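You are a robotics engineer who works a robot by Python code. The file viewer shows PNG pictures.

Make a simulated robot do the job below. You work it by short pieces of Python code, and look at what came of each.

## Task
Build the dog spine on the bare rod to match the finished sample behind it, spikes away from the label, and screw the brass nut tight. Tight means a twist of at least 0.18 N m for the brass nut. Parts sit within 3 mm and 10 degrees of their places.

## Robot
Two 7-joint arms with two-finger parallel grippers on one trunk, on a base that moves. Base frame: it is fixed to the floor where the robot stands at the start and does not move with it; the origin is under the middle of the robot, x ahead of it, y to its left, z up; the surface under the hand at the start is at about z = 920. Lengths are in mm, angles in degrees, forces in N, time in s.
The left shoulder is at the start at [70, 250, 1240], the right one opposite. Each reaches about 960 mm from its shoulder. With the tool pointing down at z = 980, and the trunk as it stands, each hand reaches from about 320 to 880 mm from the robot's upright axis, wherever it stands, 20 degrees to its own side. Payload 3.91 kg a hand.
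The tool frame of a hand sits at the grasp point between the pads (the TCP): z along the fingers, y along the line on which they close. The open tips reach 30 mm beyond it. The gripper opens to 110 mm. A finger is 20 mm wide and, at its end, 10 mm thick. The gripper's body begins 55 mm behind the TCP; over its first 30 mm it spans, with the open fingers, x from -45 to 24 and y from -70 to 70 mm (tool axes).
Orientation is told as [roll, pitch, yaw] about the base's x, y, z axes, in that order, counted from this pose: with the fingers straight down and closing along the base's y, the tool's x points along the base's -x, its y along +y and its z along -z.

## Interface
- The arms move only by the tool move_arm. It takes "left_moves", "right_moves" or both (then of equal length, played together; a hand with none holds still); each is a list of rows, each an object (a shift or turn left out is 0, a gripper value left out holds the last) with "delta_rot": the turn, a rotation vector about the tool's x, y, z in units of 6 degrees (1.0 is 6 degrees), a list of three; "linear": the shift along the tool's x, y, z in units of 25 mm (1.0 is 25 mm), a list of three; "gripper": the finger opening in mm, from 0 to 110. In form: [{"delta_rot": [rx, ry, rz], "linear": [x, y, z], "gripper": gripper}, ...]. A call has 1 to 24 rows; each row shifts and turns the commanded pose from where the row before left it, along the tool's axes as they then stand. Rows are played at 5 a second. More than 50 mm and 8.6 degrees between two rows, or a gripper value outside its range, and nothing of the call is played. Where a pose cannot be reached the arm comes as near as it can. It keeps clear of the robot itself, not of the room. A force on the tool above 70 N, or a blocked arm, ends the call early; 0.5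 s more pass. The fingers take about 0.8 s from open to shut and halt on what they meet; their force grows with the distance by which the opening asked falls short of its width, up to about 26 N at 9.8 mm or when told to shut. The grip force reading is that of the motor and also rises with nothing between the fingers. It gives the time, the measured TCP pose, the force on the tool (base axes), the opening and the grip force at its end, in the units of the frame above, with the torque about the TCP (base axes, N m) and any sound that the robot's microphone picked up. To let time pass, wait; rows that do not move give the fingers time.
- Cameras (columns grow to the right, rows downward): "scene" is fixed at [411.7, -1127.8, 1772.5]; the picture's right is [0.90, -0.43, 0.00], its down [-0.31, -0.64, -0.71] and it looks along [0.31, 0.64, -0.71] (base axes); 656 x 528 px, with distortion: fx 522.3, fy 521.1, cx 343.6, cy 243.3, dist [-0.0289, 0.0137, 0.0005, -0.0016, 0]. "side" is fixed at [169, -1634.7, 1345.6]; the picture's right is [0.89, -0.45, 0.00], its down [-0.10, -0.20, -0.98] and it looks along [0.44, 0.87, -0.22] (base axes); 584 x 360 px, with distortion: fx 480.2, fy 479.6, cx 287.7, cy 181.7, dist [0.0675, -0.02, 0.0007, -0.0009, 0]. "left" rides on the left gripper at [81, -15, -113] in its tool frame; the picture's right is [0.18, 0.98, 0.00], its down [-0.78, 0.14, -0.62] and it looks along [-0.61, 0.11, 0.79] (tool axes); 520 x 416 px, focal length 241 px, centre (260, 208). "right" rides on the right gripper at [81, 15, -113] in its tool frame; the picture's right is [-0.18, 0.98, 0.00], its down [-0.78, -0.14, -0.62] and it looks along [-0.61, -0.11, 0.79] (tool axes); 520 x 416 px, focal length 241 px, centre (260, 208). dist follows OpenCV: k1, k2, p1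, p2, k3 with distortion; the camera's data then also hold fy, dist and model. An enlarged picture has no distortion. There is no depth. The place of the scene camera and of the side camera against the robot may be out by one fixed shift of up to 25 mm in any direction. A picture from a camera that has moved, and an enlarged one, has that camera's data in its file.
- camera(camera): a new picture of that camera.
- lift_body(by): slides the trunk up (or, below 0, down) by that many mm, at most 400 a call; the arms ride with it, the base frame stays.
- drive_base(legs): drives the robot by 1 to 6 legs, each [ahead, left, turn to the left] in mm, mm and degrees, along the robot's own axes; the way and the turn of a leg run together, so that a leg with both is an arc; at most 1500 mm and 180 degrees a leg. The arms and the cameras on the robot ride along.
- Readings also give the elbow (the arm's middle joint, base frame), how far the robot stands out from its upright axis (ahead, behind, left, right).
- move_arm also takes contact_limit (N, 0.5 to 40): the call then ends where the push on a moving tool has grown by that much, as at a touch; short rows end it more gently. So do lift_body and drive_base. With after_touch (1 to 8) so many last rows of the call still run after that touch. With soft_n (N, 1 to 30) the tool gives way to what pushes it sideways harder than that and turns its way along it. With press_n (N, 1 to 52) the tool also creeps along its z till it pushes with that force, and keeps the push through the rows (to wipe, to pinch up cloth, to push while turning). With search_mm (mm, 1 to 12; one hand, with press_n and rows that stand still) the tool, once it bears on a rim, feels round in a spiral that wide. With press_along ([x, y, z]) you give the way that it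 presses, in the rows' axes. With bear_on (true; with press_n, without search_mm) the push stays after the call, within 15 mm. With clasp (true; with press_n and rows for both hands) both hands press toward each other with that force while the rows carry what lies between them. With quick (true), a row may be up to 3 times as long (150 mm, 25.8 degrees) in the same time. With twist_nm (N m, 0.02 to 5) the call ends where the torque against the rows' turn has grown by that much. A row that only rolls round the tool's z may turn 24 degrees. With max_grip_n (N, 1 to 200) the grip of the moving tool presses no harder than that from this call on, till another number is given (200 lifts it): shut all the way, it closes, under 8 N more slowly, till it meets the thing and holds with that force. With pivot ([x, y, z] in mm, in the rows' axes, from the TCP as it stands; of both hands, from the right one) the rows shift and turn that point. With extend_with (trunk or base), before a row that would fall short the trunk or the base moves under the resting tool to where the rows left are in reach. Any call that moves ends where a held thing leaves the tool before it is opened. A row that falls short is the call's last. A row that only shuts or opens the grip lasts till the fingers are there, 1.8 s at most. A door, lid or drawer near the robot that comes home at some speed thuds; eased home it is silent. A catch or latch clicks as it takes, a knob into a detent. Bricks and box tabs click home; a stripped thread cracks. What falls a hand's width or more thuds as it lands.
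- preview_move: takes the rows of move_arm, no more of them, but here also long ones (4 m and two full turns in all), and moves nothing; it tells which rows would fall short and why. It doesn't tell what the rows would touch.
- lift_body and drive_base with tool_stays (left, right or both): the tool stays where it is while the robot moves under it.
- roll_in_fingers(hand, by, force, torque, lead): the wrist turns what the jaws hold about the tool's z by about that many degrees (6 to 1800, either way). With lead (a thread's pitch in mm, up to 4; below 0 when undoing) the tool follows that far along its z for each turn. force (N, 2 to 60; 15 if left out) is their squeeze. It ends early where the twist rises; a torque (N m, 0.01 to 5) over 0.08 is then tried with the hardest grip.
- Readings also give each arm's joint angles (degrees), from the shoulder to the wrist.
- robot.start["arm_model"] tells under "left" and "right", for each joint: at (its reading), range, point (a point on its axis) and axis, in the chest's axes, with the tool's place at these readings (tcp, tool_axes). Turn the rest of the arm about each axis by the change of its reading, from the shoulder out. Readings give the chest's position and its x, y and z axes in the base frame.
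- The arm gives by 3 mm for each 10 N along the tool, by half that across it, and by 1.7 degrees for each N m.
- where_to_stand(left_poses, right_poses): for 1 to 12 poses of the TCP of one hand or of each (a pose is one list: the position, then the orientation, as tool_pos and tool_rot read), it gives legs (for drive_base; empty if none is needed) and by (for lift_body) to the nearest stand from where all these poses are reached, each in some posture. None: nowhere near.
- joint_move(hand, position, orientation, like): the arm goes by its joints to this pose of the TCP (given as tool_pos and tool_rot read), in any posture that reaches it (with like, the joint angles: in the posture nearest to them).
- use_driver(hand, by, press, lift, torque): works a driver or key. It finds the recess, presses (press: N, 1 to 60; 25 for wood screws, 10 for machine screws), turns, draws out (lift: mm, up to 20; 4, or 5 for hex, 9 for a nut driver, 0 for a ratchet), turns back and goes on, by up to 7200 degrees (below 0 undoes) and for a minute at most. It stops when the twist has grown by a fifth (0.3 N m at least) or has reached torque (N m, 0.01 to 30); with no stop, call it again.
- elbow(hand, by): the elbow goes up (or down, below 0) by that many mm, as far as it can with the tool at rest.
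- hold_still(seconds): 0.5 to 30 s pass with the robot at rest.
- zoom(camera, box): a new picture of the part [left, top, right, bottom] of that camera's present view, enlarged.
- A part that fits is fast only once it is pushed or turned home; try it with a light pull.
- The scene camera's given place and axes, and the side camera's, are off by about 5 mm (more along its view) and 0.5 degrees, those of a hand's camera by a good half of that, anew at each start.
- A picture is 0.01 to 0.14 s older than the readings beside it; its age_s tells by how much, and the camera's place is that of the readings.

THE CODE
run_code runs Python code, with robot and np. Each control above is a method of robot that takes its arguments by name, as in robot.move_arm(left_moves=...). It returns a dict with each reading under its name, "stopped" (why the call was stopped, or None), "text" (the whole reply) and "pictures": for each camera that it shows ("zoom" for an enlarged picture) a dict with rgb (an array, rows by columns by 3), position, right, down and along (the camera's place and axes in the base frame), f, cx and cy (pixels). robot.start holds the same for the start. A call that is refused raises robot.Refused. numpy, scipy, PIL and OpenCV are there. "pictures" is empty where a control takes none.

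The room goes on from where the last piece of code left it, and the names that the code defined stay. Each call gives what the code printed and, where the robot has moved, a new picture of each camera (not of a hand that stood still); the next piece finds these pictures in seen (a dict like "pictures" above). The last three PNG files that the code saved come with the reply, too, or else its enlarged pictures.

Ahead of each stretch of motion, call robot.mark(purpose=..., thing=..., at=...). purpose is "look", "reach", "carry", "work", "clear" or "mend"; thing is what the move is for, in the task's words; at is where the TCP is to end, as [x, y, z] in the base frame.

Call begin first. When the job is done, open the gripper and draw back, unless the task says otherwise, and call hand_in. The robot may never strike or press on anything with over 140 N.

Request:
begin()

```text
The code runs in /workdir/runs/start0.
t: 0.0
left_tool_pos: [612.5, -49.8, 1266.1]
left_tool_rot: [0.2, 0.1, 0.0]
left_ft_force: [0.5, -0.9, -0.9]
left_wrist_torque: [0.0, 0.04, 0.0]
left_finger_gap: 109.9
left_grip_force: 0.0
left_joint angles: [97.5, 3.5, -66.1, 70.6, 89.1, -115.3, 68.4]
left_elbow: [468.3, 255.9, 1299.0]
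right_tool_pos: [367.3, -504.2, 1276.0]
right_tool_rot: [0.1, 0.1, 0.0]
right_ft_force: [0.0, 0.3, 0.2]
right_wrist_torque: [0.02, 0.05, 0.02]
right_finger_gap: 110.1
right_grip_force: 0.1
right_joint angles: [25.9, 111.6, -3.2, 114.9, 118.3, -102.3, 22.5]
right_elbow: [24.4, -622.8, 1380.8]
trunk travel left (down, up): [-675.0, 265.0]
robot x, y, heading: [2.3, -1.7, 0.1]
stands out: [664.0, 290.0, 336.0, 706.0]
chest position: [3.9, -3.0, 1240.1]
chest axes: [[1.0, 0.0, -0.0032], [0.0, 1.0, 0.002], [0.0032, -0.002, 1.0]]
at 0 s; pictures: scene, right, left, side
```

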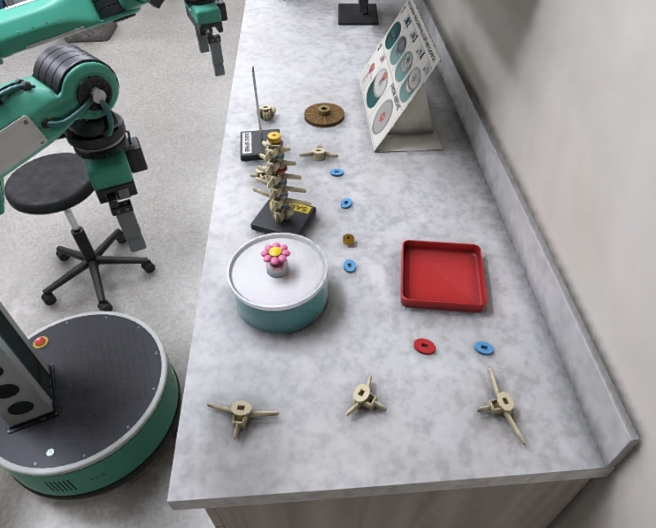

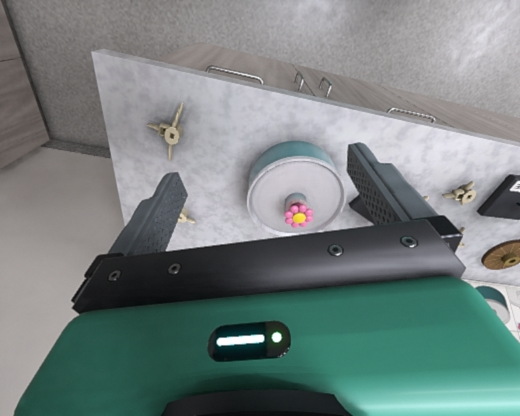

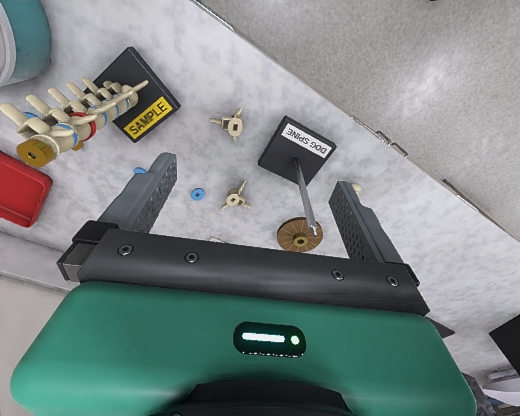

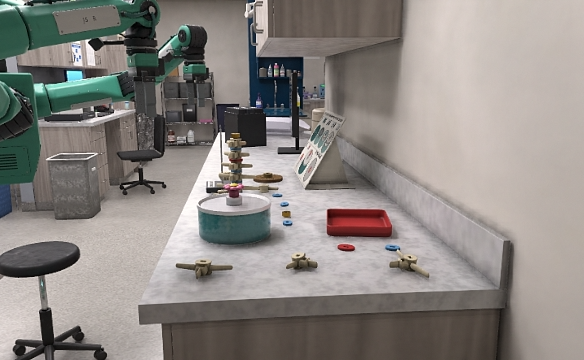

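```python
import numpy as np, json
from PIL import Image
print(robot.start.keys())
print({k:(v if k!='rgb' else v.shape) for k,v in robot.start['pictures']['scene'].items()})
print(robot.start['arm_model'])
def save(p,name):
    Image.fromarray(p['rgb']).save(name)
z=robot.zoom(camera='scene',box=[225,110,335,240]); print(z.keys(), z['text']); 
p=z['pictures']['zoom']; print({k:(v if k!='rgb' else v.shape) for k,v in p.items()})
save(p,'a.png'); Z={'scene_sample':p}
z=robot.zoom(camera='side',box=[195,120,295,210]);p=z['pictures']['zoom'];save(p,'b.png'); Z['side_sample']=p
z=robot.zoom(camera='left',box=[0,40,190,180]);p=z['pictures']['zoom'];save(p,'c.png'); Z['left_sample']=p
```

```text
dict_keys(['stopped', 'text', 't', 'left_tool_pos', 'left_tool_rot', 'left_ft_force', 'left_wrist_torque', 'left_finger_gap', 'left_grip_force', 'left_joint angles', 'left_elbow', 'right_tool_pos', 'right_tool_rot', 'right_ft_force', 'right_wrist_torque', 'right_finger_gap', 'right_grip_force', 'right_joint angles', 'right_elbow', 'trunk travel left (down, up)', 'robot x, y, heading', 'stands out', 'chest position', 'chest axes', 'pictures', 'arm_model'])
{'position': array([  411.7, -1127.8,  1772.5]), 'right': array([ 0.9007, -0.4345,  0.    ]), 'down': array([-0.3069, -0.6362, -0.7079]), 'along': array([ 0.3076,  0.6376, -0.7063]), 'f': 522.3, 'cx': 343.6, 'cy': 243.3, 'fy': 521.1, 'dist': array([-0.0289,  0.0137,  0.0005, -0.0016,  0.    ]), 'model': 'radial', 'age_s': 0.064, 'rgb': (528, 656, 3)}
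{'left': {'at': [97.48, 3.54, -66.13, 70.57, 89.05, -115.28, 68.42], 'range': [[-66.0, 170.0], [-23.0, 147.0], [-147.0, 147.0], [2.0, 144.0], [-164.0, 164.0], [-115.0, 115.0], [-172.0, 172.0]], 'point': [[66.1, 176.9, 0.2], [66.1, 252.5, 0.0], [184.8, 259.9, 16.0], [461.8, 259.0, 61.4], [519.6, 166.9, 112.2], [602.9, -44.3, 220.7], [603.1, -44.4, 165.7]], 'axis': [[0.0, -1.0, 0.002], [-0.1333, 0.002, 0.9911], [-0.9892, -0.062, -0.1329], [0.1467, -0.4056, -0.9022], [-0.3309, 0.8394, -0.4312], [-0.9296, -0.3685, -0.0038], [-0.0052, 0.0028, 1.0]], 'slides': [False, False, False, False, False, False, False], 'tcp': [603.9, -44.8, 30.7], 'tool_axes': [[-1.0, -0.0007, -0.0052], [-0.0007, 1.0, -0.0028], [0.0052, -0.0028, -1.0]]}, 'right': {'at': [25.89, 111.57, -3.17, 114.94, 118.27, -102.26, 22.47], 'range': [[-66.0, 170.0], [-23.0, 147.0], [-147.0, 147.0], [2.0, 144.0], [-164.0, 164.0], [-115.0, 115.0], [-172.0, 172.0]], 'point': [[66.0, -171.9, 0.9], [66.0, -247.5, 1.0], [46.7, -359.1, 40.9], [19.8, -619.7, 141.7], [131.4, -592.4, 176.6], [358.3, -498.2, 231.0], [358.6, -498.4, 176.0]], 'axis': [[0.0, -1.0, 0.002], [-0.8982, -0.0009, -0.4395], [-0.1616, -0.9293, 0.332], [-0.3584, 0.3688, 0.8576], [0.9018, 0.3742, 0.216], [0.3822, -0.9241, 0.0048], [0.0053, -0.003, -1.0]], 'slides': [False, False, False, False, False, False, False], 'tcp': [359.3, -498.8, 41.0], 'tool_axes': [[-1.0, 0.0, -0.0053], [0.0, 1.0, -0.003], [0.0053, -0.003, -1.0]]}}
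dict_keys(['stopped', 'text', '4.03 times; it has an f, cx and cy of its own', 'pictures']) 4.03 times; it has an f, cx and cy of its own
{'position': array([  411.7, -1127.8,  1772.5]), 'right': array([ 0.9007, -0.4345,  0.    ]), 'down': array([-0.3069, -0.6362, -0.7079]), 'along': array([ 0.3076,  0.6376, -0.7063]), 'f': 2106.9, 'cx': 584.8, 'cy': 540.5, 'age_s': 0.064, 'rgb': (527, 656, 3)}
at 0 s; pictures: a.png, b.png, c.png
```

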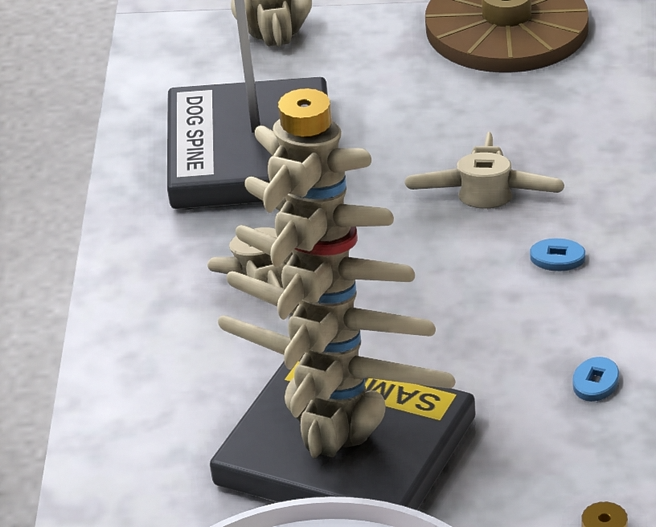

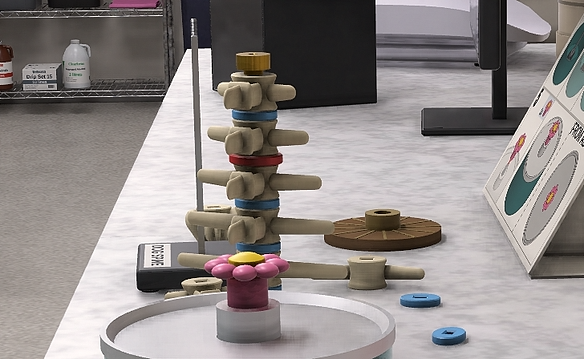

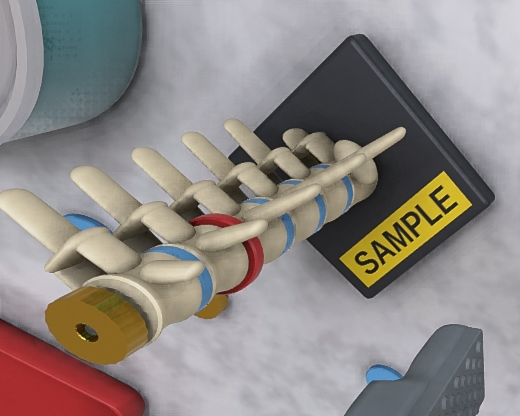

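```python
def zm(cam,box,name,key=None):
    z=robot.zoom(camera=cam,box=box);p=z['pictures']['zoom'];save(p,name); Z[key or name]=p; print(name,z['text'],p['f'],p['cx'],p['cy'],p['rgb'].shape); return p
zm('scene',[190,365,300,453],'s1.png');zm('scene',[320,355,430,443],'s2.png');zm('scene',[445,335,565,455],'s3.png')
```

```text
s1.png 5.92 times; it has an f, cx and cy of its own 3091.0 913.2 -722.7 (527, 656, 3)
s2.png 5.92 times; it has an f, cx and cy of its own 3094.1 140.1 -663.9 (527, 656, 3)
s3.png 4.32 times; it has an f, cx and cy of its own 2257.4 -375.7 -398.3 (527, 656, 3)
at 0 s; pictures: s1.png, s2.png, s3.png
```

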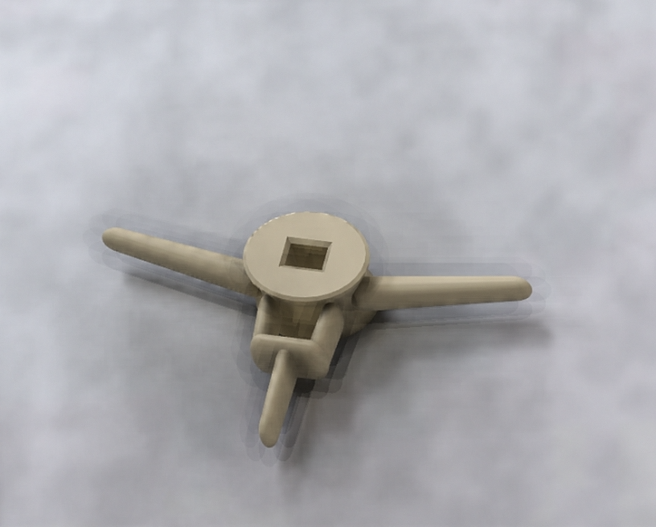

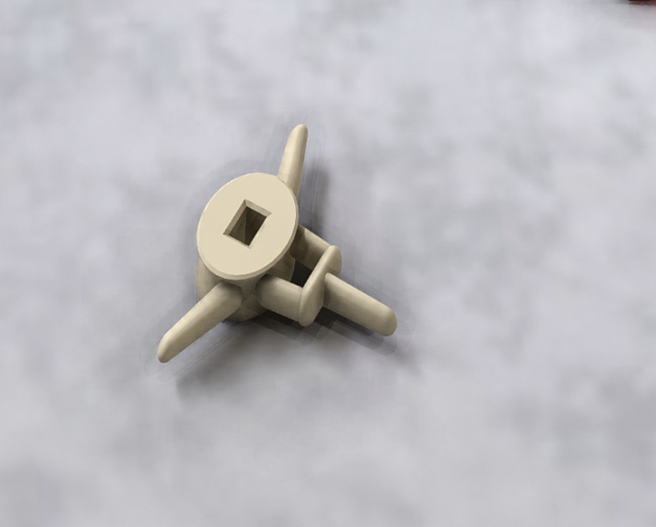

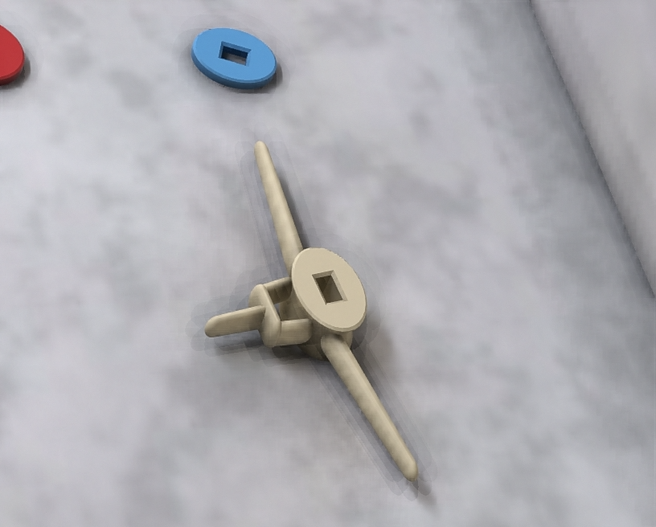

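```python
zm('scene',[215,58,345,168],'s4.png');zm('scene',[300,190,410,280],'s5.png');zm('left',[180,90,380,260],'l1.png')
```

```text
s4.png 4.75 times; it has an f, cx and cy of its own 2479.8 630.7 885.7 (527, 656, 3)
s5.png 5.84 times; it has an f, cx and cy of its own 3048.4 260.9 312.4 (527, 656, 3)
l1.png 2.45 times; it has an f, cx and cy of its own 590.7 211.1 288.8 (416, 520, 3)
at 0 s; pictures: s4.png, s5.png, l1.png
```

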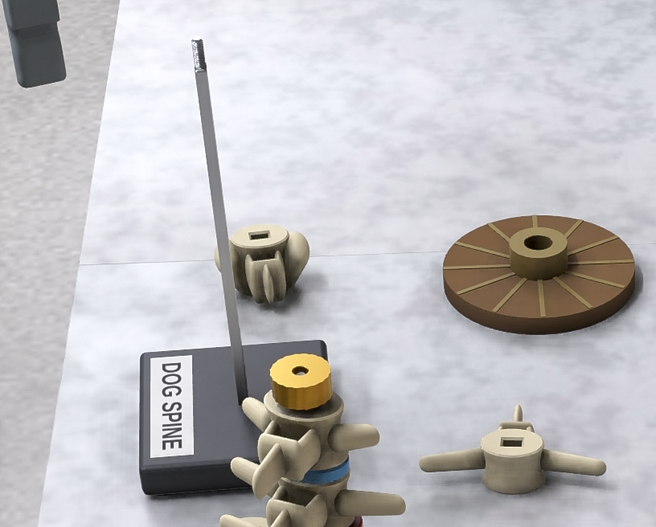

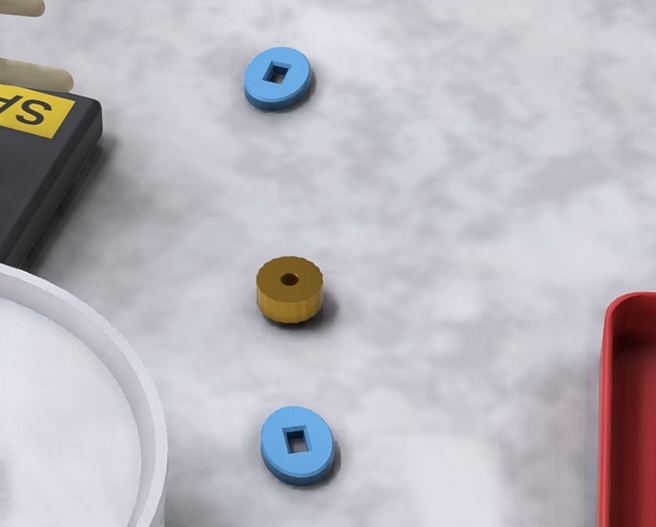

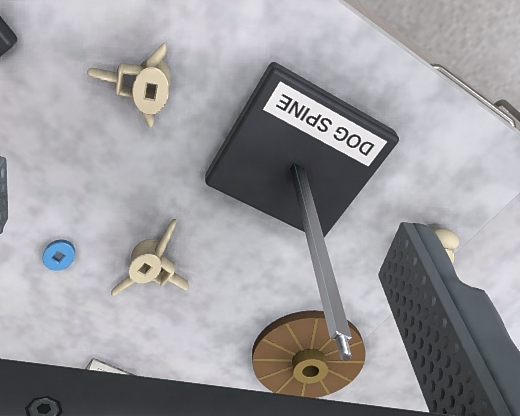

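```python
def ray(p,u,v):
    x=(u-p['cx'])/p['f']; y=(v-p['cy'])/p.get('fy',p['f'])
    if 'dist' in p and p['dist'] is not None:
        import cv2
        K=np.array([[p['f'],0,p['cx']],[0,p.get('fy',p['f']),p['cy']],[0,0,1]])
        x,y=cv2.undistortPoints(np.array([[[u,v]]],float),K,np.array(p['dist'],float))[0,0]
    d=np.array(p['along'])+x*np.array(p['right'])+y*np.array(p['down'])
    return np.array(p['position'],float),d/np.linalg.norm(d)
def onz(p,u,v,z):
    o,d=ray(p,u,v); return o+d*(z-o[2])/d[2]
def tri(*obs):
    A=np.zeros((3,3));b=np.zeros(3);R=[]
    for p,u,v in obs:
        o,d=ray(p,u,v);M=np.eye(3)-np.outer(d,d);A+=M;b+=M@o;R.append((o,M))
    X=np.linalg.solve(A,b); return X,[float(np.linalg.norm(M@(X-o))) for o,M in R]
def proj(p,X):
    v=np.array(X,float)-p['position']; z=v@p['along']
    return np.stack([p['cx']+p['f']*(v@p['right'])/z, p['cy']+p.get('fy',p['f'])*(v@p['down'])/z],-1)
np.set_printoptions(precision=2,suppress=True,linewidth=160)
zm('left',[250,105,350,185],'l2.png');zm('left',[270,180,357,250],'l3.png');zm('side',[195,120,255,180],'d1.png')
for k in ['left','right']:
    print({a:b for a,b in robot.start['pictures'][k].items() if a!='rgb'})
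```

```text
l2.png 5.20 times; it has an f, cx and cy of its own 1255.2 52.0 535.6 (416, 520, 3)
l3.png 5.94 times; it has an f, cx and cy of its own 1434.5 -57.9 166.4 (416, 520, 3)
d1.png 5.99 times; it has an f, cx and cy of its own 2877.8 666.6 369.5 (359, 584, 3)
{'position': array([ 531.7,  -65.6, 1379.3]), 'right': array([-0.18,  0.98,  0.  ]), 'down': array([0.78, 0.14, 0.61]), 'along': array([ 0.6 ,  0.11, -0.79]), 'f': 241.4, 'cx': 260.0, 'cy': 208.0, 'age_s': 0.04}
{'position': array([ 288.3, -490.4, 1389.1]), 'right': array([0.18, 0.98, 0.  ]), 'down': array([ 0.78, -0.14,  0.61]), 'along': array([ 0.6 , -0.11, -0.79]), 'f': 241.4, 'cx': 260.0, 'cy': 208.0, 'age_s': 0.044}
at 0 s; pictures: l2.png, l3.png, d1.png
```

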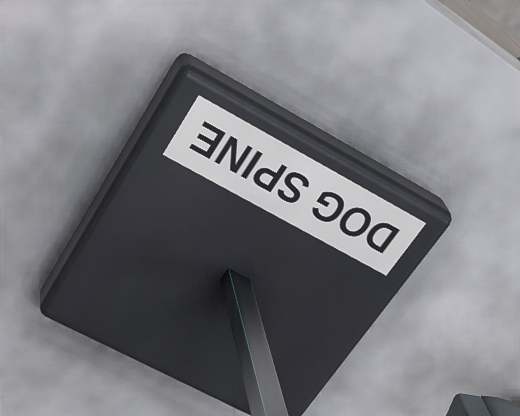

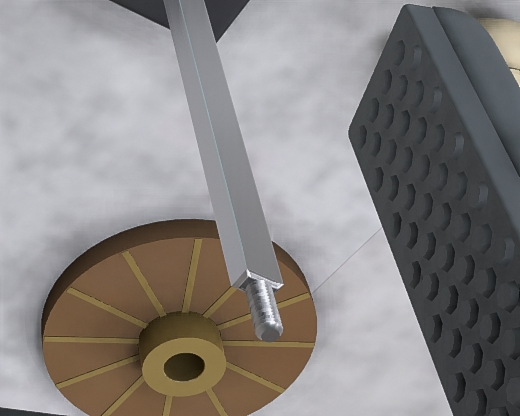

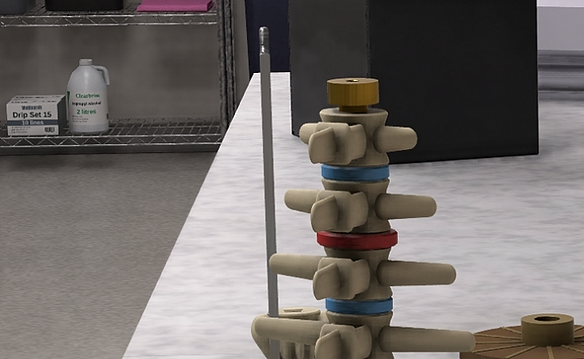

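```python
S=robot.start['pictures']
print('rod tip',tri((Z['s4.png'],197,41),(Z['l3.png'],269,331),(Z['d1.png'],264,28)))
print('rod tip s,l',tri((Z['s4.png'],197,41),(Z['l3.png'],269,331)))
print('rod tip s,d',tri((Z['s4.png'],197,41),(Z['d1.png'],264,28)))
print('rod tip l,d',tri((Z['l3.png'],269,331),(Z['d1.png'],264,28)))
print('label c1',tri((Z['s4.png'],151,358),(Z['l2.png'],426,223)))
print('label c2',tri((Z['s4.png'],192,356),(Z['l2.png'],388,275)))
print('label c3',tri((Z['s4.png'],152,457),(Z['l2.png'],198,96)))
print('label c4',tri((Z['s4.png'],193,454),(Z['l2.png'],163,154)))
print('sample nut',tri((Z['scene_sample'],304,102),(Z['left_sample'],86,331),(Z['d1.png'],352,80)))
print('V near rod',tri((Z['s4.png'],512,442),(Z['l1.png'],145,268)))
print('disc',tri((Z['scene_sample'],557,251),(Z['l1.png'],59,256)))
print('wheel',tri((Z['s4.png'],538,242),(Z['l3.png'],184,366)))
for n,(u,v) in dict(v1=(241,408),v2=(362,394),v3=(505,400),red=(425,345),b1=(484,347),b2=(350,265),nut=(348,238),b3=(346,202),b4=(337,172),v4=(319,151),sac=(267,108)).items():
    print(n,onz(S['scene'],u,v,925),onz(S['scene'],u,v,945))
```

```text
rod tip (array([ 731.74,   44.77, 1169.69]), [14.98509603168588, 8.834550954229666, 7.642184526702492])
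rod tip s,l (array([ 723.66,   35.95, 1182.6 ]), [10.158062661143193, 10.158062661143395])
rod tip s,d (array([ 751.02,  102.99, 1156.33]), [2.4130570917678944, 2.4130570917680405])
rod tip l,d (array([ 731.36,   41.21, 1161.65]), [1.6633901014343553, 1.6633901014347043])
label c1 (array([689.29,  92.37, 979.3 ]), [5.666372980888109, 5.666372980888232])
label c2 (array([711.74,  87.58, 976.5 ]), [6.14463303125068, 6.144633031250824])
label c3 (array([661.81,   5.81, 975.01]), [4.757784868762296, 4.757784868762298])
label c4 (array([683.06,  -0.53, 974.11]), [5.016176769924688, 5.016176769924958])
sample nut (array([ 674.69, -255.36, 1172.45]), [9.74694955754676, 7.570545287116699, 7.060192275459875])
V near rod (array([843.94, -66.32, 969.71]), [8.99401819493101, 8.994018194930922])
disc (array([ 860.29, -143.98,  947.03]), [8.297096869323124, 8.297096869322921])
wheel (array([940.14, 111.19, 972.95]), [10.870984460938601, 10.870984460938775])
v1 [ 441.86 -652.88  925.  ] [ 441.15 -664.09  945.  ]
v2 [ 644.71 -720.68  925.  ] [ 639.21 -730.29  945.  ]
v3 [ 867.54 -842.23  925.  ] [ 856.78 -848.97  945.  ]
red [ 801.32 -681.03  925.  ] [ 792.13 -691.58  945.  ]
b1 [ 901.11 -734.64  925.  ] [ 889.56 -743.92  945.  ]
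b2 [ 764.   -430.04  925.  ] [ 755.69 -446.5   945.  ]
nut [ 797.58 -351.45  925.  ] [ 788.47 -369.77  945.  ]
b3 [ 849.78 -233.56  925.  ] [ 839.44 -254.66  945.  ]
b4 [ 882.14 -112.27  925.  ] [ 871.04 -136.23  945.  ]
v4 [878.08  -2.91 925.  ] [867.07 -29.45 945.  ]
sac [826.01 279.68 925.  ] [816.24 246.47 945.  ]
at 0 s; pictures: none, as the robot has not moved
```

```python
zm('right',[125,92,225,172],'r1.png');zm('right',[435,160,520,228],'r2.png');zm('right',[255,180,342,250],'r3.png')
```

```text
r1.png 5.20 times; it has an f, cx and cy of its own 1255.2 702.0 603.2 (416, 520, 3)
r2.png 6.12 times; it has an f, cx and cy of its own 1476.7 -1070.6 293.6 (416, 520, 3)
r3.png 5.94 times; it has an f, cx and cy of its own 1434.5 31.2 166.4 (416, 520, 3)
at 0 s; pictures: r1.png, r2.png, r3.png
```

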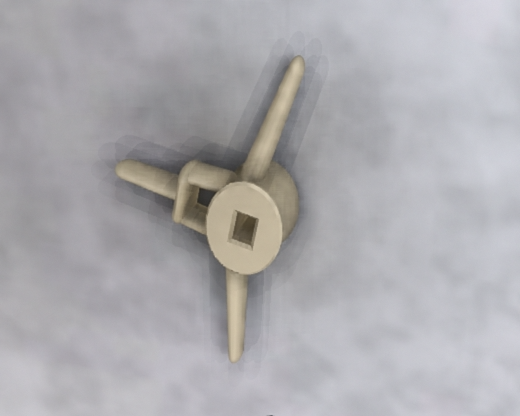

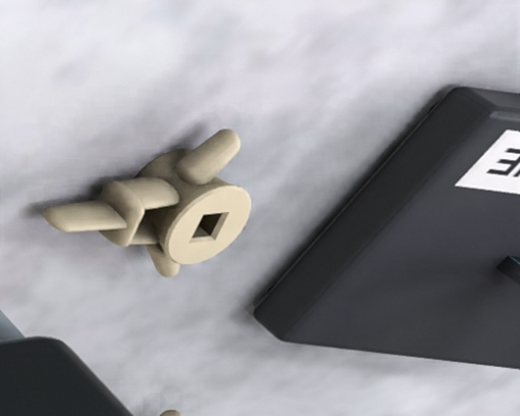

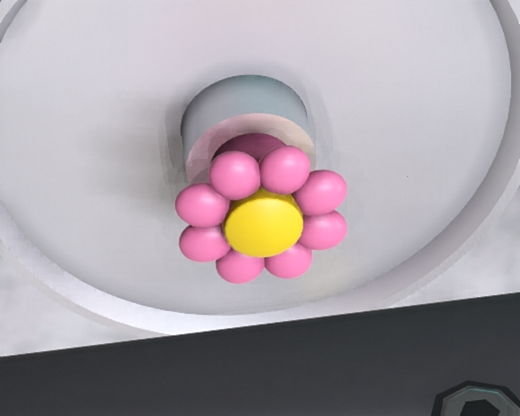

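```python
zm('side',[160,238,257,298],'d2.png');zm('side',[270,225,367,285],'d3.png');zm('side',[355,230,452,290],'d4.png')
```

```text
d2.png 6.00 times; it has an f, cx and cy of its own 2881.7 764.2 -336.1 (359, 584, 3)
d3.png 6.01 times; it has an f, cx and cy of its own 2885.7 107.3 -260.0 (359, 584, 3)
d4.png 5.99 times; it has an f, cx and cy of its own 2877.8 -397.7 -287.5 (359, 584, 3)
at 0 s; pictures: d2.png, d3.png, d4.png
```

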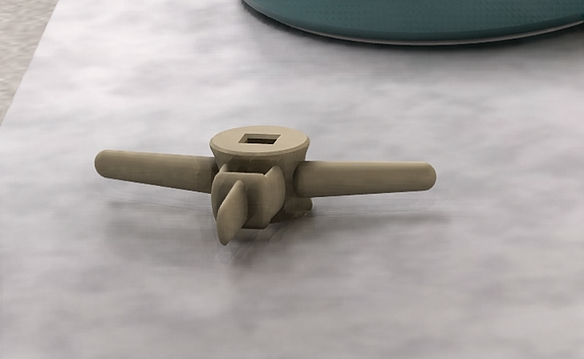

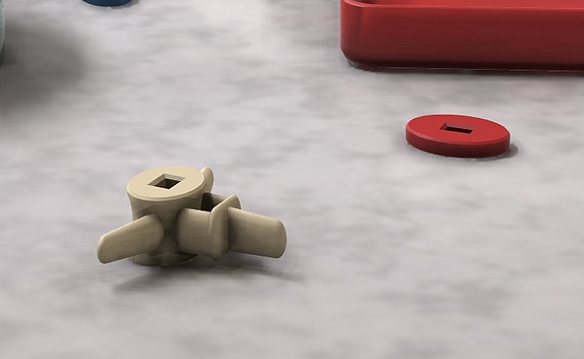

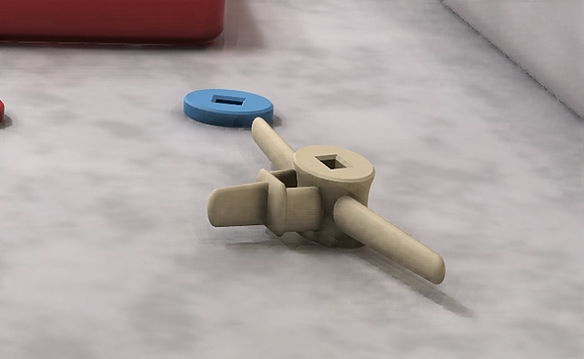

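```python
zm('left',[188,90,275,160],'l4.png');zm('left',[180,160,267,230],'l5.png');zm('left',[85,42,205,146],'l6.png')
```

```text
l4.png 5.94 times; it has an f, cx and cy of its own 1434.5 429.4 701.3 (416, 520, 3)
l5.png 5.94 times; it has an f, cx and cy of its own 1434.5 476.9 285.3 (416, 520, 3)
l6.png 4.00 times; it has an f, cx and cy of its own 965.5 720.0 664.0 (416, 520, 3)
at 0 s; pictures: l4.png, l5.png, l6.png
```

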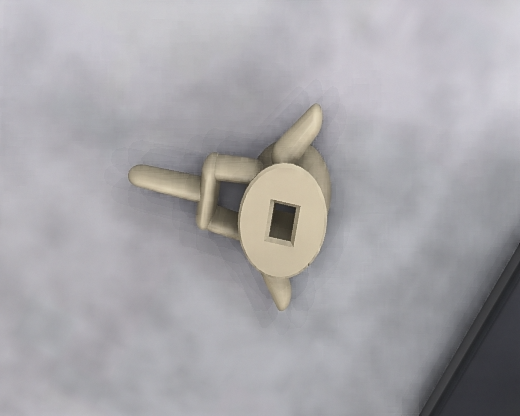

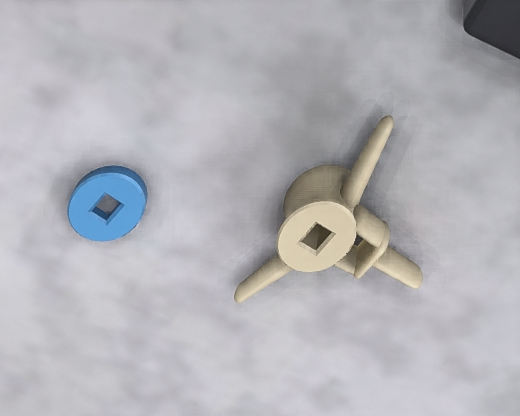

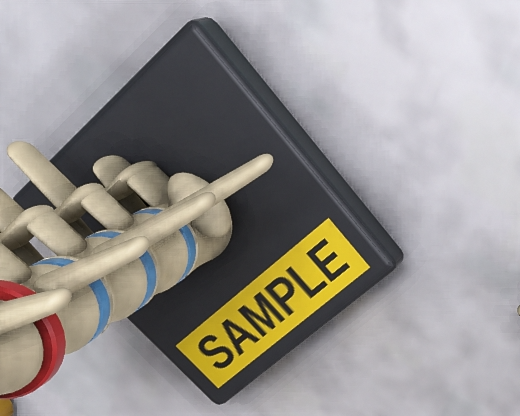

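```python
zm('scene',[30,100,220,260],'g1.png');zm('side',[110,15,240,135],'g2.png');zm('scene',[150,0,260,88],'g3.png')
```

```text
g1.png 3.26 times; it has an f, cx and cy of its own 1703.7 1044.7 472.8 (527, 656, 3)
g2.png 3.01 times; it has an f, cx and cy of its own 1446.8 628.0 498.9 (359, 584, 3)
g3.png 5.88 times; it has an f, cx and cy of its own 3069.6 1146.7 1445.1 (527, 656, 3)
at 0 s; pictures: g1.png, g2.png, g3.png
```

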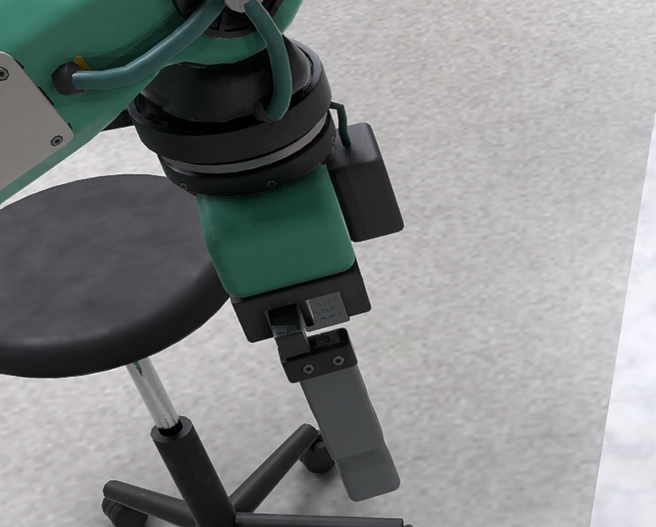

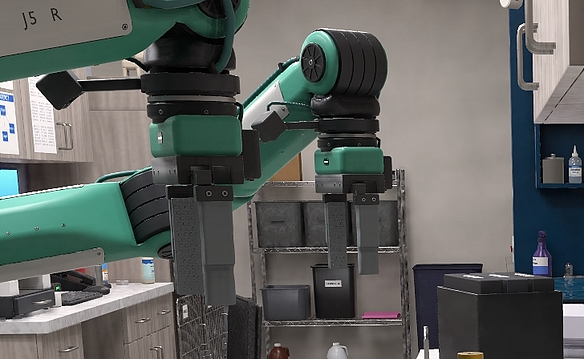

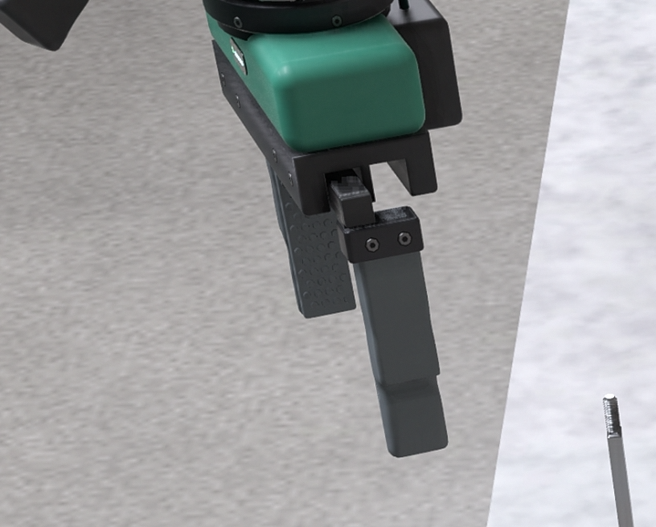

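```python
from scipy.optimize import least_squares
from scipy.spatial.transform import Rotation as Rot
R0=np.diag([-1.,1,-1])
def rpy2R(r): return Rot.from_euler('xyz',r,degrees=True).as_matrix()@R0
def R2rpy(R): return Rot.from_matrix(R@R0.T).as_euler('xyz',degrees=True)
camof={'scene_sample':'sc','side_sample':'sd','left_sample':'L','g1.png':'sc','g3.png':'sc','g2.png':'sd'}
for k in Z:
    if k not in camof: camof[k]={'s':'sc','d':'sd','l':'L','r':'R'}[k[0]]
obs={
'tip':[('s4.png',197,41),('g3.png',610,398),('l3.png',269,331),('d1.png',264,28)],
'c1':[('s4.png',151,358),('l2.png',426,223)],'c2':[('s4.png',192,356),('l2.png',388,275)],
'c3':[('s4.png',152,457),('l2.png',198,96)],'c4':[('s4.png',193,454),('l2.png',163,154),('r2.png',455,185)],
'snut':[('scene_sample',304,102),('left_sample',86,331),('d1.png',352,80)],
'v4':[('s4.png',512,442),('l5.png',317,236),('side_sample',367,259)],
'v5':[('l4.png',283,222),('r2.png',208,226)],
'v1':[('s1.png',306,253),('r1.png',244,229),('d2.png',259,138)],
'v1a':[('s1.png',104,237),('r1.png',300,58),('d2.png',96,163)],
'v1b':[('s1.png',531,289),('r1.png',235,360),('d2.png',435,176)],
'v2':[('s2.png',247,223),('d3.png',166,181)],
'v3':[('s3.png',329,287),('d4.png',333,162)],
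'b1':[('s3.png',234,53),('d4.png',229,99)],
'b4':[('scene_sample',557,251),('l5.png',107,207),('side_sample',420,298)],
'wheel':[('s4.png',538,242),('l3.png',184,366),('side_sample',382,212)],
'v4a':[('s4.png',420,465),('l5.png',389,118)],'v4b':[('s4.png',606,468),('l5.png',236,301),('side_sample',424,273)],
}
st=robot.start
def toolpt(h,p,r=st): return np.array(r[h+'_tool_pos'])+rpy2R(r[h+'_tool_rot'])@np.array(p,float)
known=[('g1.png',375,497,toolpt('right',[0,-65,30])),('g3.png',421,453,toolpt('left',[0,-65,30])),('g3.png',329,314,toolpt('left',[0,55,30]))]
cams=['sc','sd','L','R']; names=list(obs)
def corr(p,c):
    q=dict(p); Rm=Rot.from_rotvec(np.radians(c[3:])).as_matrix()
    q['position']=p['position']+c[:3]
    for k in ['right','down','along']: q[k]=Rm@p[k]
    return q
X0=np.array([tri(*[(Z[k],u,v) for k,u,v in obs[n]])[0] for n in names])
def res(x):
    C={c:x[6*i:6*i+6] for i,c in enumerate(cams)}; X=x[24:].reshape(-1,3); r=[]
    for n,P in zip(names,X):
        for k,u,v in obs[n]:
            r+=list((proj(corr(Z[k],C[camof[k]]),P)-[u,v])/1.5)
    for k,u,v,P in known: r+=list((proj(corr(Z[k],C[camof[k]]),P)-[u,v])/6)
    for c in cams:
        r+=list(C[c][:3]/(15 if c in('sc','sd') else 2))+list(C[c][3:]/(0.4 if c in('sc','sd') else 0.25))
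    r+=list((C['sc'][:3]-C['sd'][:3])/7)
    return np.array(r)
sol=least_squares(res,np.r_[np.zeros(24),X0.ravel()])
CC={c:sol.x[6*i:6*i+6] for i,c in enumerate(cams)}; PT=dict(zip(names,sol.x[24:].reshape(-1,3)))
print(CC); 
for n in names: print(n,PT[n],[ (proj(corr(Z[k],CC[camof[k]]),PT[n])-[u,v]).round(1).tolist() for k,u,v in obs[n]])
for k,u,v,P in known: print(proj(corr(Z[k],CC[camof[k]]),P)-[u,v])
```

```text
{'sc': array([-9.4 , -6.1 , -9.11, -0.6 , -0.02, -0.07]), 'sd': array([ -9.33,  -0.97, -11.24,   0.3 ,   0.12,  -0.13]), 'L': array([-2.6 ,  1.02,  0.62,  0.13,  0.19,  0.1 ]), 'R': array([ 1.37, -0.13,  0.76, -0.07, -0.21,  0.02])}
tip [ 728.36   44.42 1158.84] [[0.2, -0.5], [0.1, 0.9], [0.1, 0.0], [-0.1, -0.5]]
c1 [694.6  110.21 937.98] [[0.1, -0.1], [0.0, -0.1]]
c2 [717.81 103.95 936.68] [[0.4, -0.3], [0.0, -0.3]]
c3 [663.91  14.35 938.72] [[-0.0, 0.0], [-0.0, 0.0]]
c4 [686.02   7.12 939.  ] [[0.7, -0.5], [0.1, -0.6], [-0.0, 0.0]]
snut [ 669.99 -263.14 1162.06] [[-0.0, -0.2], [-0.0, 0.0], [-0.0, 0.2]]
v4 [849.54 -64.46 942.25] [[-0.6, 0.9], [-0.0, 0.9], [-0.4, 0.1]]
v5 [686.77 -78.94 942.61] [[0.0, -0.1], [-0.0, 0.1]]
v1 [ 432.56 -685.69  945.32] [[-0.5, 0.1], [0.1, 0.6], [0.1, 0.2]]
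v1a [ 382.36 -648.3   931.72] [[0.4, -0.1], [-0.1, -0.6], [0.1, -0.2]]
v1b [ 487.48 -716.7   931.87] [[-0.3, 0.1], [0.1, 0.4], [0.0, 0.1]]
v2 [ 627.65 -748.52  945.18] [[0.2, -0.0], [-0.3, 0.0]]
v3 [ 841.61 -869.5   945.09] [[-0.3, 0.0], [0.2, -0.0]]
b1 [ 885.09 -756.51  925.12] [[0.7, -0.0], [-0.6, 0.1]]
b4 [ 864.82 -145.93  921.82] [[-0.1, 0.2], [0.0, 0.1], [-0.0, -0.1]]
wheel [949.49 121.23 943.35] [[-0.7, 0.6], [0.0, 0.6], [0.3, 0.1]]
v4a [801.33 -44.75 929.2 ] [[0.0, -0.0], [0.0, -0.0]]
v4b [895.25 -92.69 929.96] [[0.2, -1.0], [-0.0, -0.9], [0.9, 0.1]]
[1.19 0.79]
[-3.81 -0.64]
[-2.92 -2.47]
at 0 s; pictures: none, as the robot has not moved
```

```python
def res2(x):
    r=list(res(x)); P=dict(zip(names,x[24:].reshape(-1,3)))
    for g in [('v1','v2','v3','v4','v5'),('b1','b4'),('c1','c2','c3','c4'),('v1a','v1b','v4a','v4b')]:
        m=np.mean([P[n][2] for n in g]); r+=[(P[n][2]-m)/0.4 for n in g]
    return np.array(r)
sol=least_squares(res2,sol.x)
CC={c:sol.x[6*i:6*i+6] for i,c in enumerate(cams)}; PT=dict(zip(names,sol.x[24:].reshape(-1,3)))
print(CC,sol.cost)
for n in names: print(n,PT[n])
def cz(k): return corr(Z[k],CC[camof[k]])
zt=PT['v1'][2]
def ang(v): return np.degrees(np.arctan2(v[1],v[0]))
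def rect(k,pts,z):
    P=np.array([onz(cz(k),u,v,z) for u,v in pts]); c=P.mean(0)
    a=(P[1]-P[0]+P[2]-P[3])/2; b=(P[3]-P[0]+P[2]-P[1])/2
    print(k,'c',c,'a',np.linalg.norm(a).round(1),ang(a).round(1),'b',np.linalg.norm(b).round(1),ang(b).round(1))
rect('s1.png',[(287,236),(333,241),(325,270),(279,265)],zt)
rect('s2.png',[(246,199),(271,213),(249,248),(223,234)],zt)
rect('s3.png',[(311,274),(336,270),(347,300),(322,304)],zt)
rect('l4.png',[(272,199),(301,204),(294,246),(265,241)],zt)
rect('l5.png',[(316,221),(335,231),(318,253),(298,243)],zt)
zd=PT['b1'][2]
rect('s3.png',[(221,41),(251,47),(247,65),(218,59)],zd)
rect('l5.png',[(104,191),(125,202),(108,222),(88,211)],zd)
rect('s5.png',[(271,62),(292,65),(282,84),(262,81)],zd)
rect('s5.png',[(283,428),(304,426),(310,452),(288,455)],zd)
# wing spans
zw=PT['v1a'][2]
def span(k,a,b,sp):
    A=onz(cz(k),*a,zw);B=onz(cz(k),*b,zw);Sp=onz(cz(k),*sp,zw);print(k,np.linalg.norm(A-B).round(1),ang(B-A).round(1),A,B,Sp)
span('s1.png',(104,237),(531,289),(268,445))
span('s2.png',(303,126),(161,361),(394,326))
span('s3.png',(260,143),(414,476),(207,327))
span('l5.png',(389,118),(236,301),(420,282))
span('l4.png',(318,105),(283,309),(130,174))
# flange size
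for k,pts in [('l4.png',[(293,163),(273,278),(239,214),(328,226)])]:
    P=np.array([onz(cz(k),u,v,zt) for u,v in pts]);print(np.linalg.norm(P[0]-P[1]),np.linalg.norm(P[2]-P[3]))
```

```text
{'sc': array([ -8.84,  -7.51, -10.96,  -0.48,  -0.02,  -0.03]), 'sd': array([ -8.65,  -2.21, -15.08,   0.47,   0.1 ,  -0.09]), 'L': array([-2.75,  0.73,  1.04,  0.12,  0.19,  0.05]), 'R': array([ 1.58,  0.24,  0.31, -0.01, -0.21, -0.02])} 9.928137222281402
tip [ 727.8    43.61 1159.9 ]
c1 [694.05 109.09 939.86]
c2 [716.73 102.2  939.77]
c3 [663.6   13.76 939.89]
c4 [685.76   6.63 939.94]
snut [ 669.77 -263.7  1162.4 ]
v4 [848.73 -65.16 943.75]
v5 [686.36 -79.43 943.78]
v1 [ 432.87 -685.16  943.93]
v1a [ 382.6  -647.79  930.65]
v1b [ 487.79 -716.24  930.69]
v2 [ 628.07 -747.9   943.81]
v3 [ 842.04 -868.94  943.73]
b1 [ 885.88 -755.42  923.45]
b4 [ 864.01 -146.49  923.28]
wheel [948.25 119.92 945.25]
v4a [800.63 -45.43 930.7 ]
v4b [894.72 -93.22 930.81]
s1.png c [ 433.02 -685.11  943.93] a 13.3 -32.2 b 8.9 -122.6
s2.png c [ 628.03 -748.07  943.93] a 8.5 -57.1 b 13.0 -147.2
s3.png c [ 842.12 -868.93  943.93] a 10.3 -16.2 b 12.8 -108.9
l4.png c [686.6  -79.44 943.93] a 8.9 90.4 b 13.2 -2.5
l5.png c [848.65 -65.21 943.93] a 8.4 66.8 b 12.5 -25.2
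s3.png c [ 885.68 -755.42  923.45] a 12.7 -39.7 b 9.8 -135.4
l5.png c [ 863.61 -146.71  923.45] a 8.8 64.3 b 12.2 -29.6
s5.png c [ 833.24 -267.32  923.45] a 8.8 -38.1 b 12.8 -134.1
s5.png c [ 748.77 -457.09  923.45] a 8.1 -16.7 b 13.4 -107.5
s1.png 125.6 -33.0 [ 382.49 -647.81  930.65] [ 487.91 -716.16  930.65] [ 406.52 -727.6   930.65]
s2.png 86.6 -145.7 [ 661.53 -720.42  930.65] [ 589.98 -769.29  930.65] [ 654.91 -788.69  930.65]
s3.png 144.8 -104.0 [ 864.43 -799.58  930.65] [ 829.52 -940.12  930.65] [ 795.18 -857.53  930.65]
l5.png 106.2 -26.8 [800.66 -45.43 930.65] [895.4  -93.36 930.65] [872.94 -22.57 930.65]
l4.png 65.4 -2.4 [654.26 -73.78 930.65] [719.6  -76.5  930.65] [ 684.83 -128.06  930.65]
36.21427791347313 27.178984106227173
at 0 s; pictures: none, as the robot has not moved
```

```python
def zm(cam,box,name):
    z=robot.zoom(camera=cam,box=box);p=z['pictures']['zoom'];Z[name]=p;camof[name]={'scene':'sc','side':'sd','left':'L','right':'R'}[cam]
    Image.fromarray(p['rgb']).resize((p['rgb'].shape[1]*2,p['rgb'].shape[0]*2),Image.BICUBIC).save(name); return p
zm('scene',[215,70,324,158],'s6.png');zm('side',[190,150,287,210],'d5.png');zm('scene',[225,150,334,238],'s7.png')
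```

```text
at 0 s; pictures: s6.png, d5.png, s7.png
```

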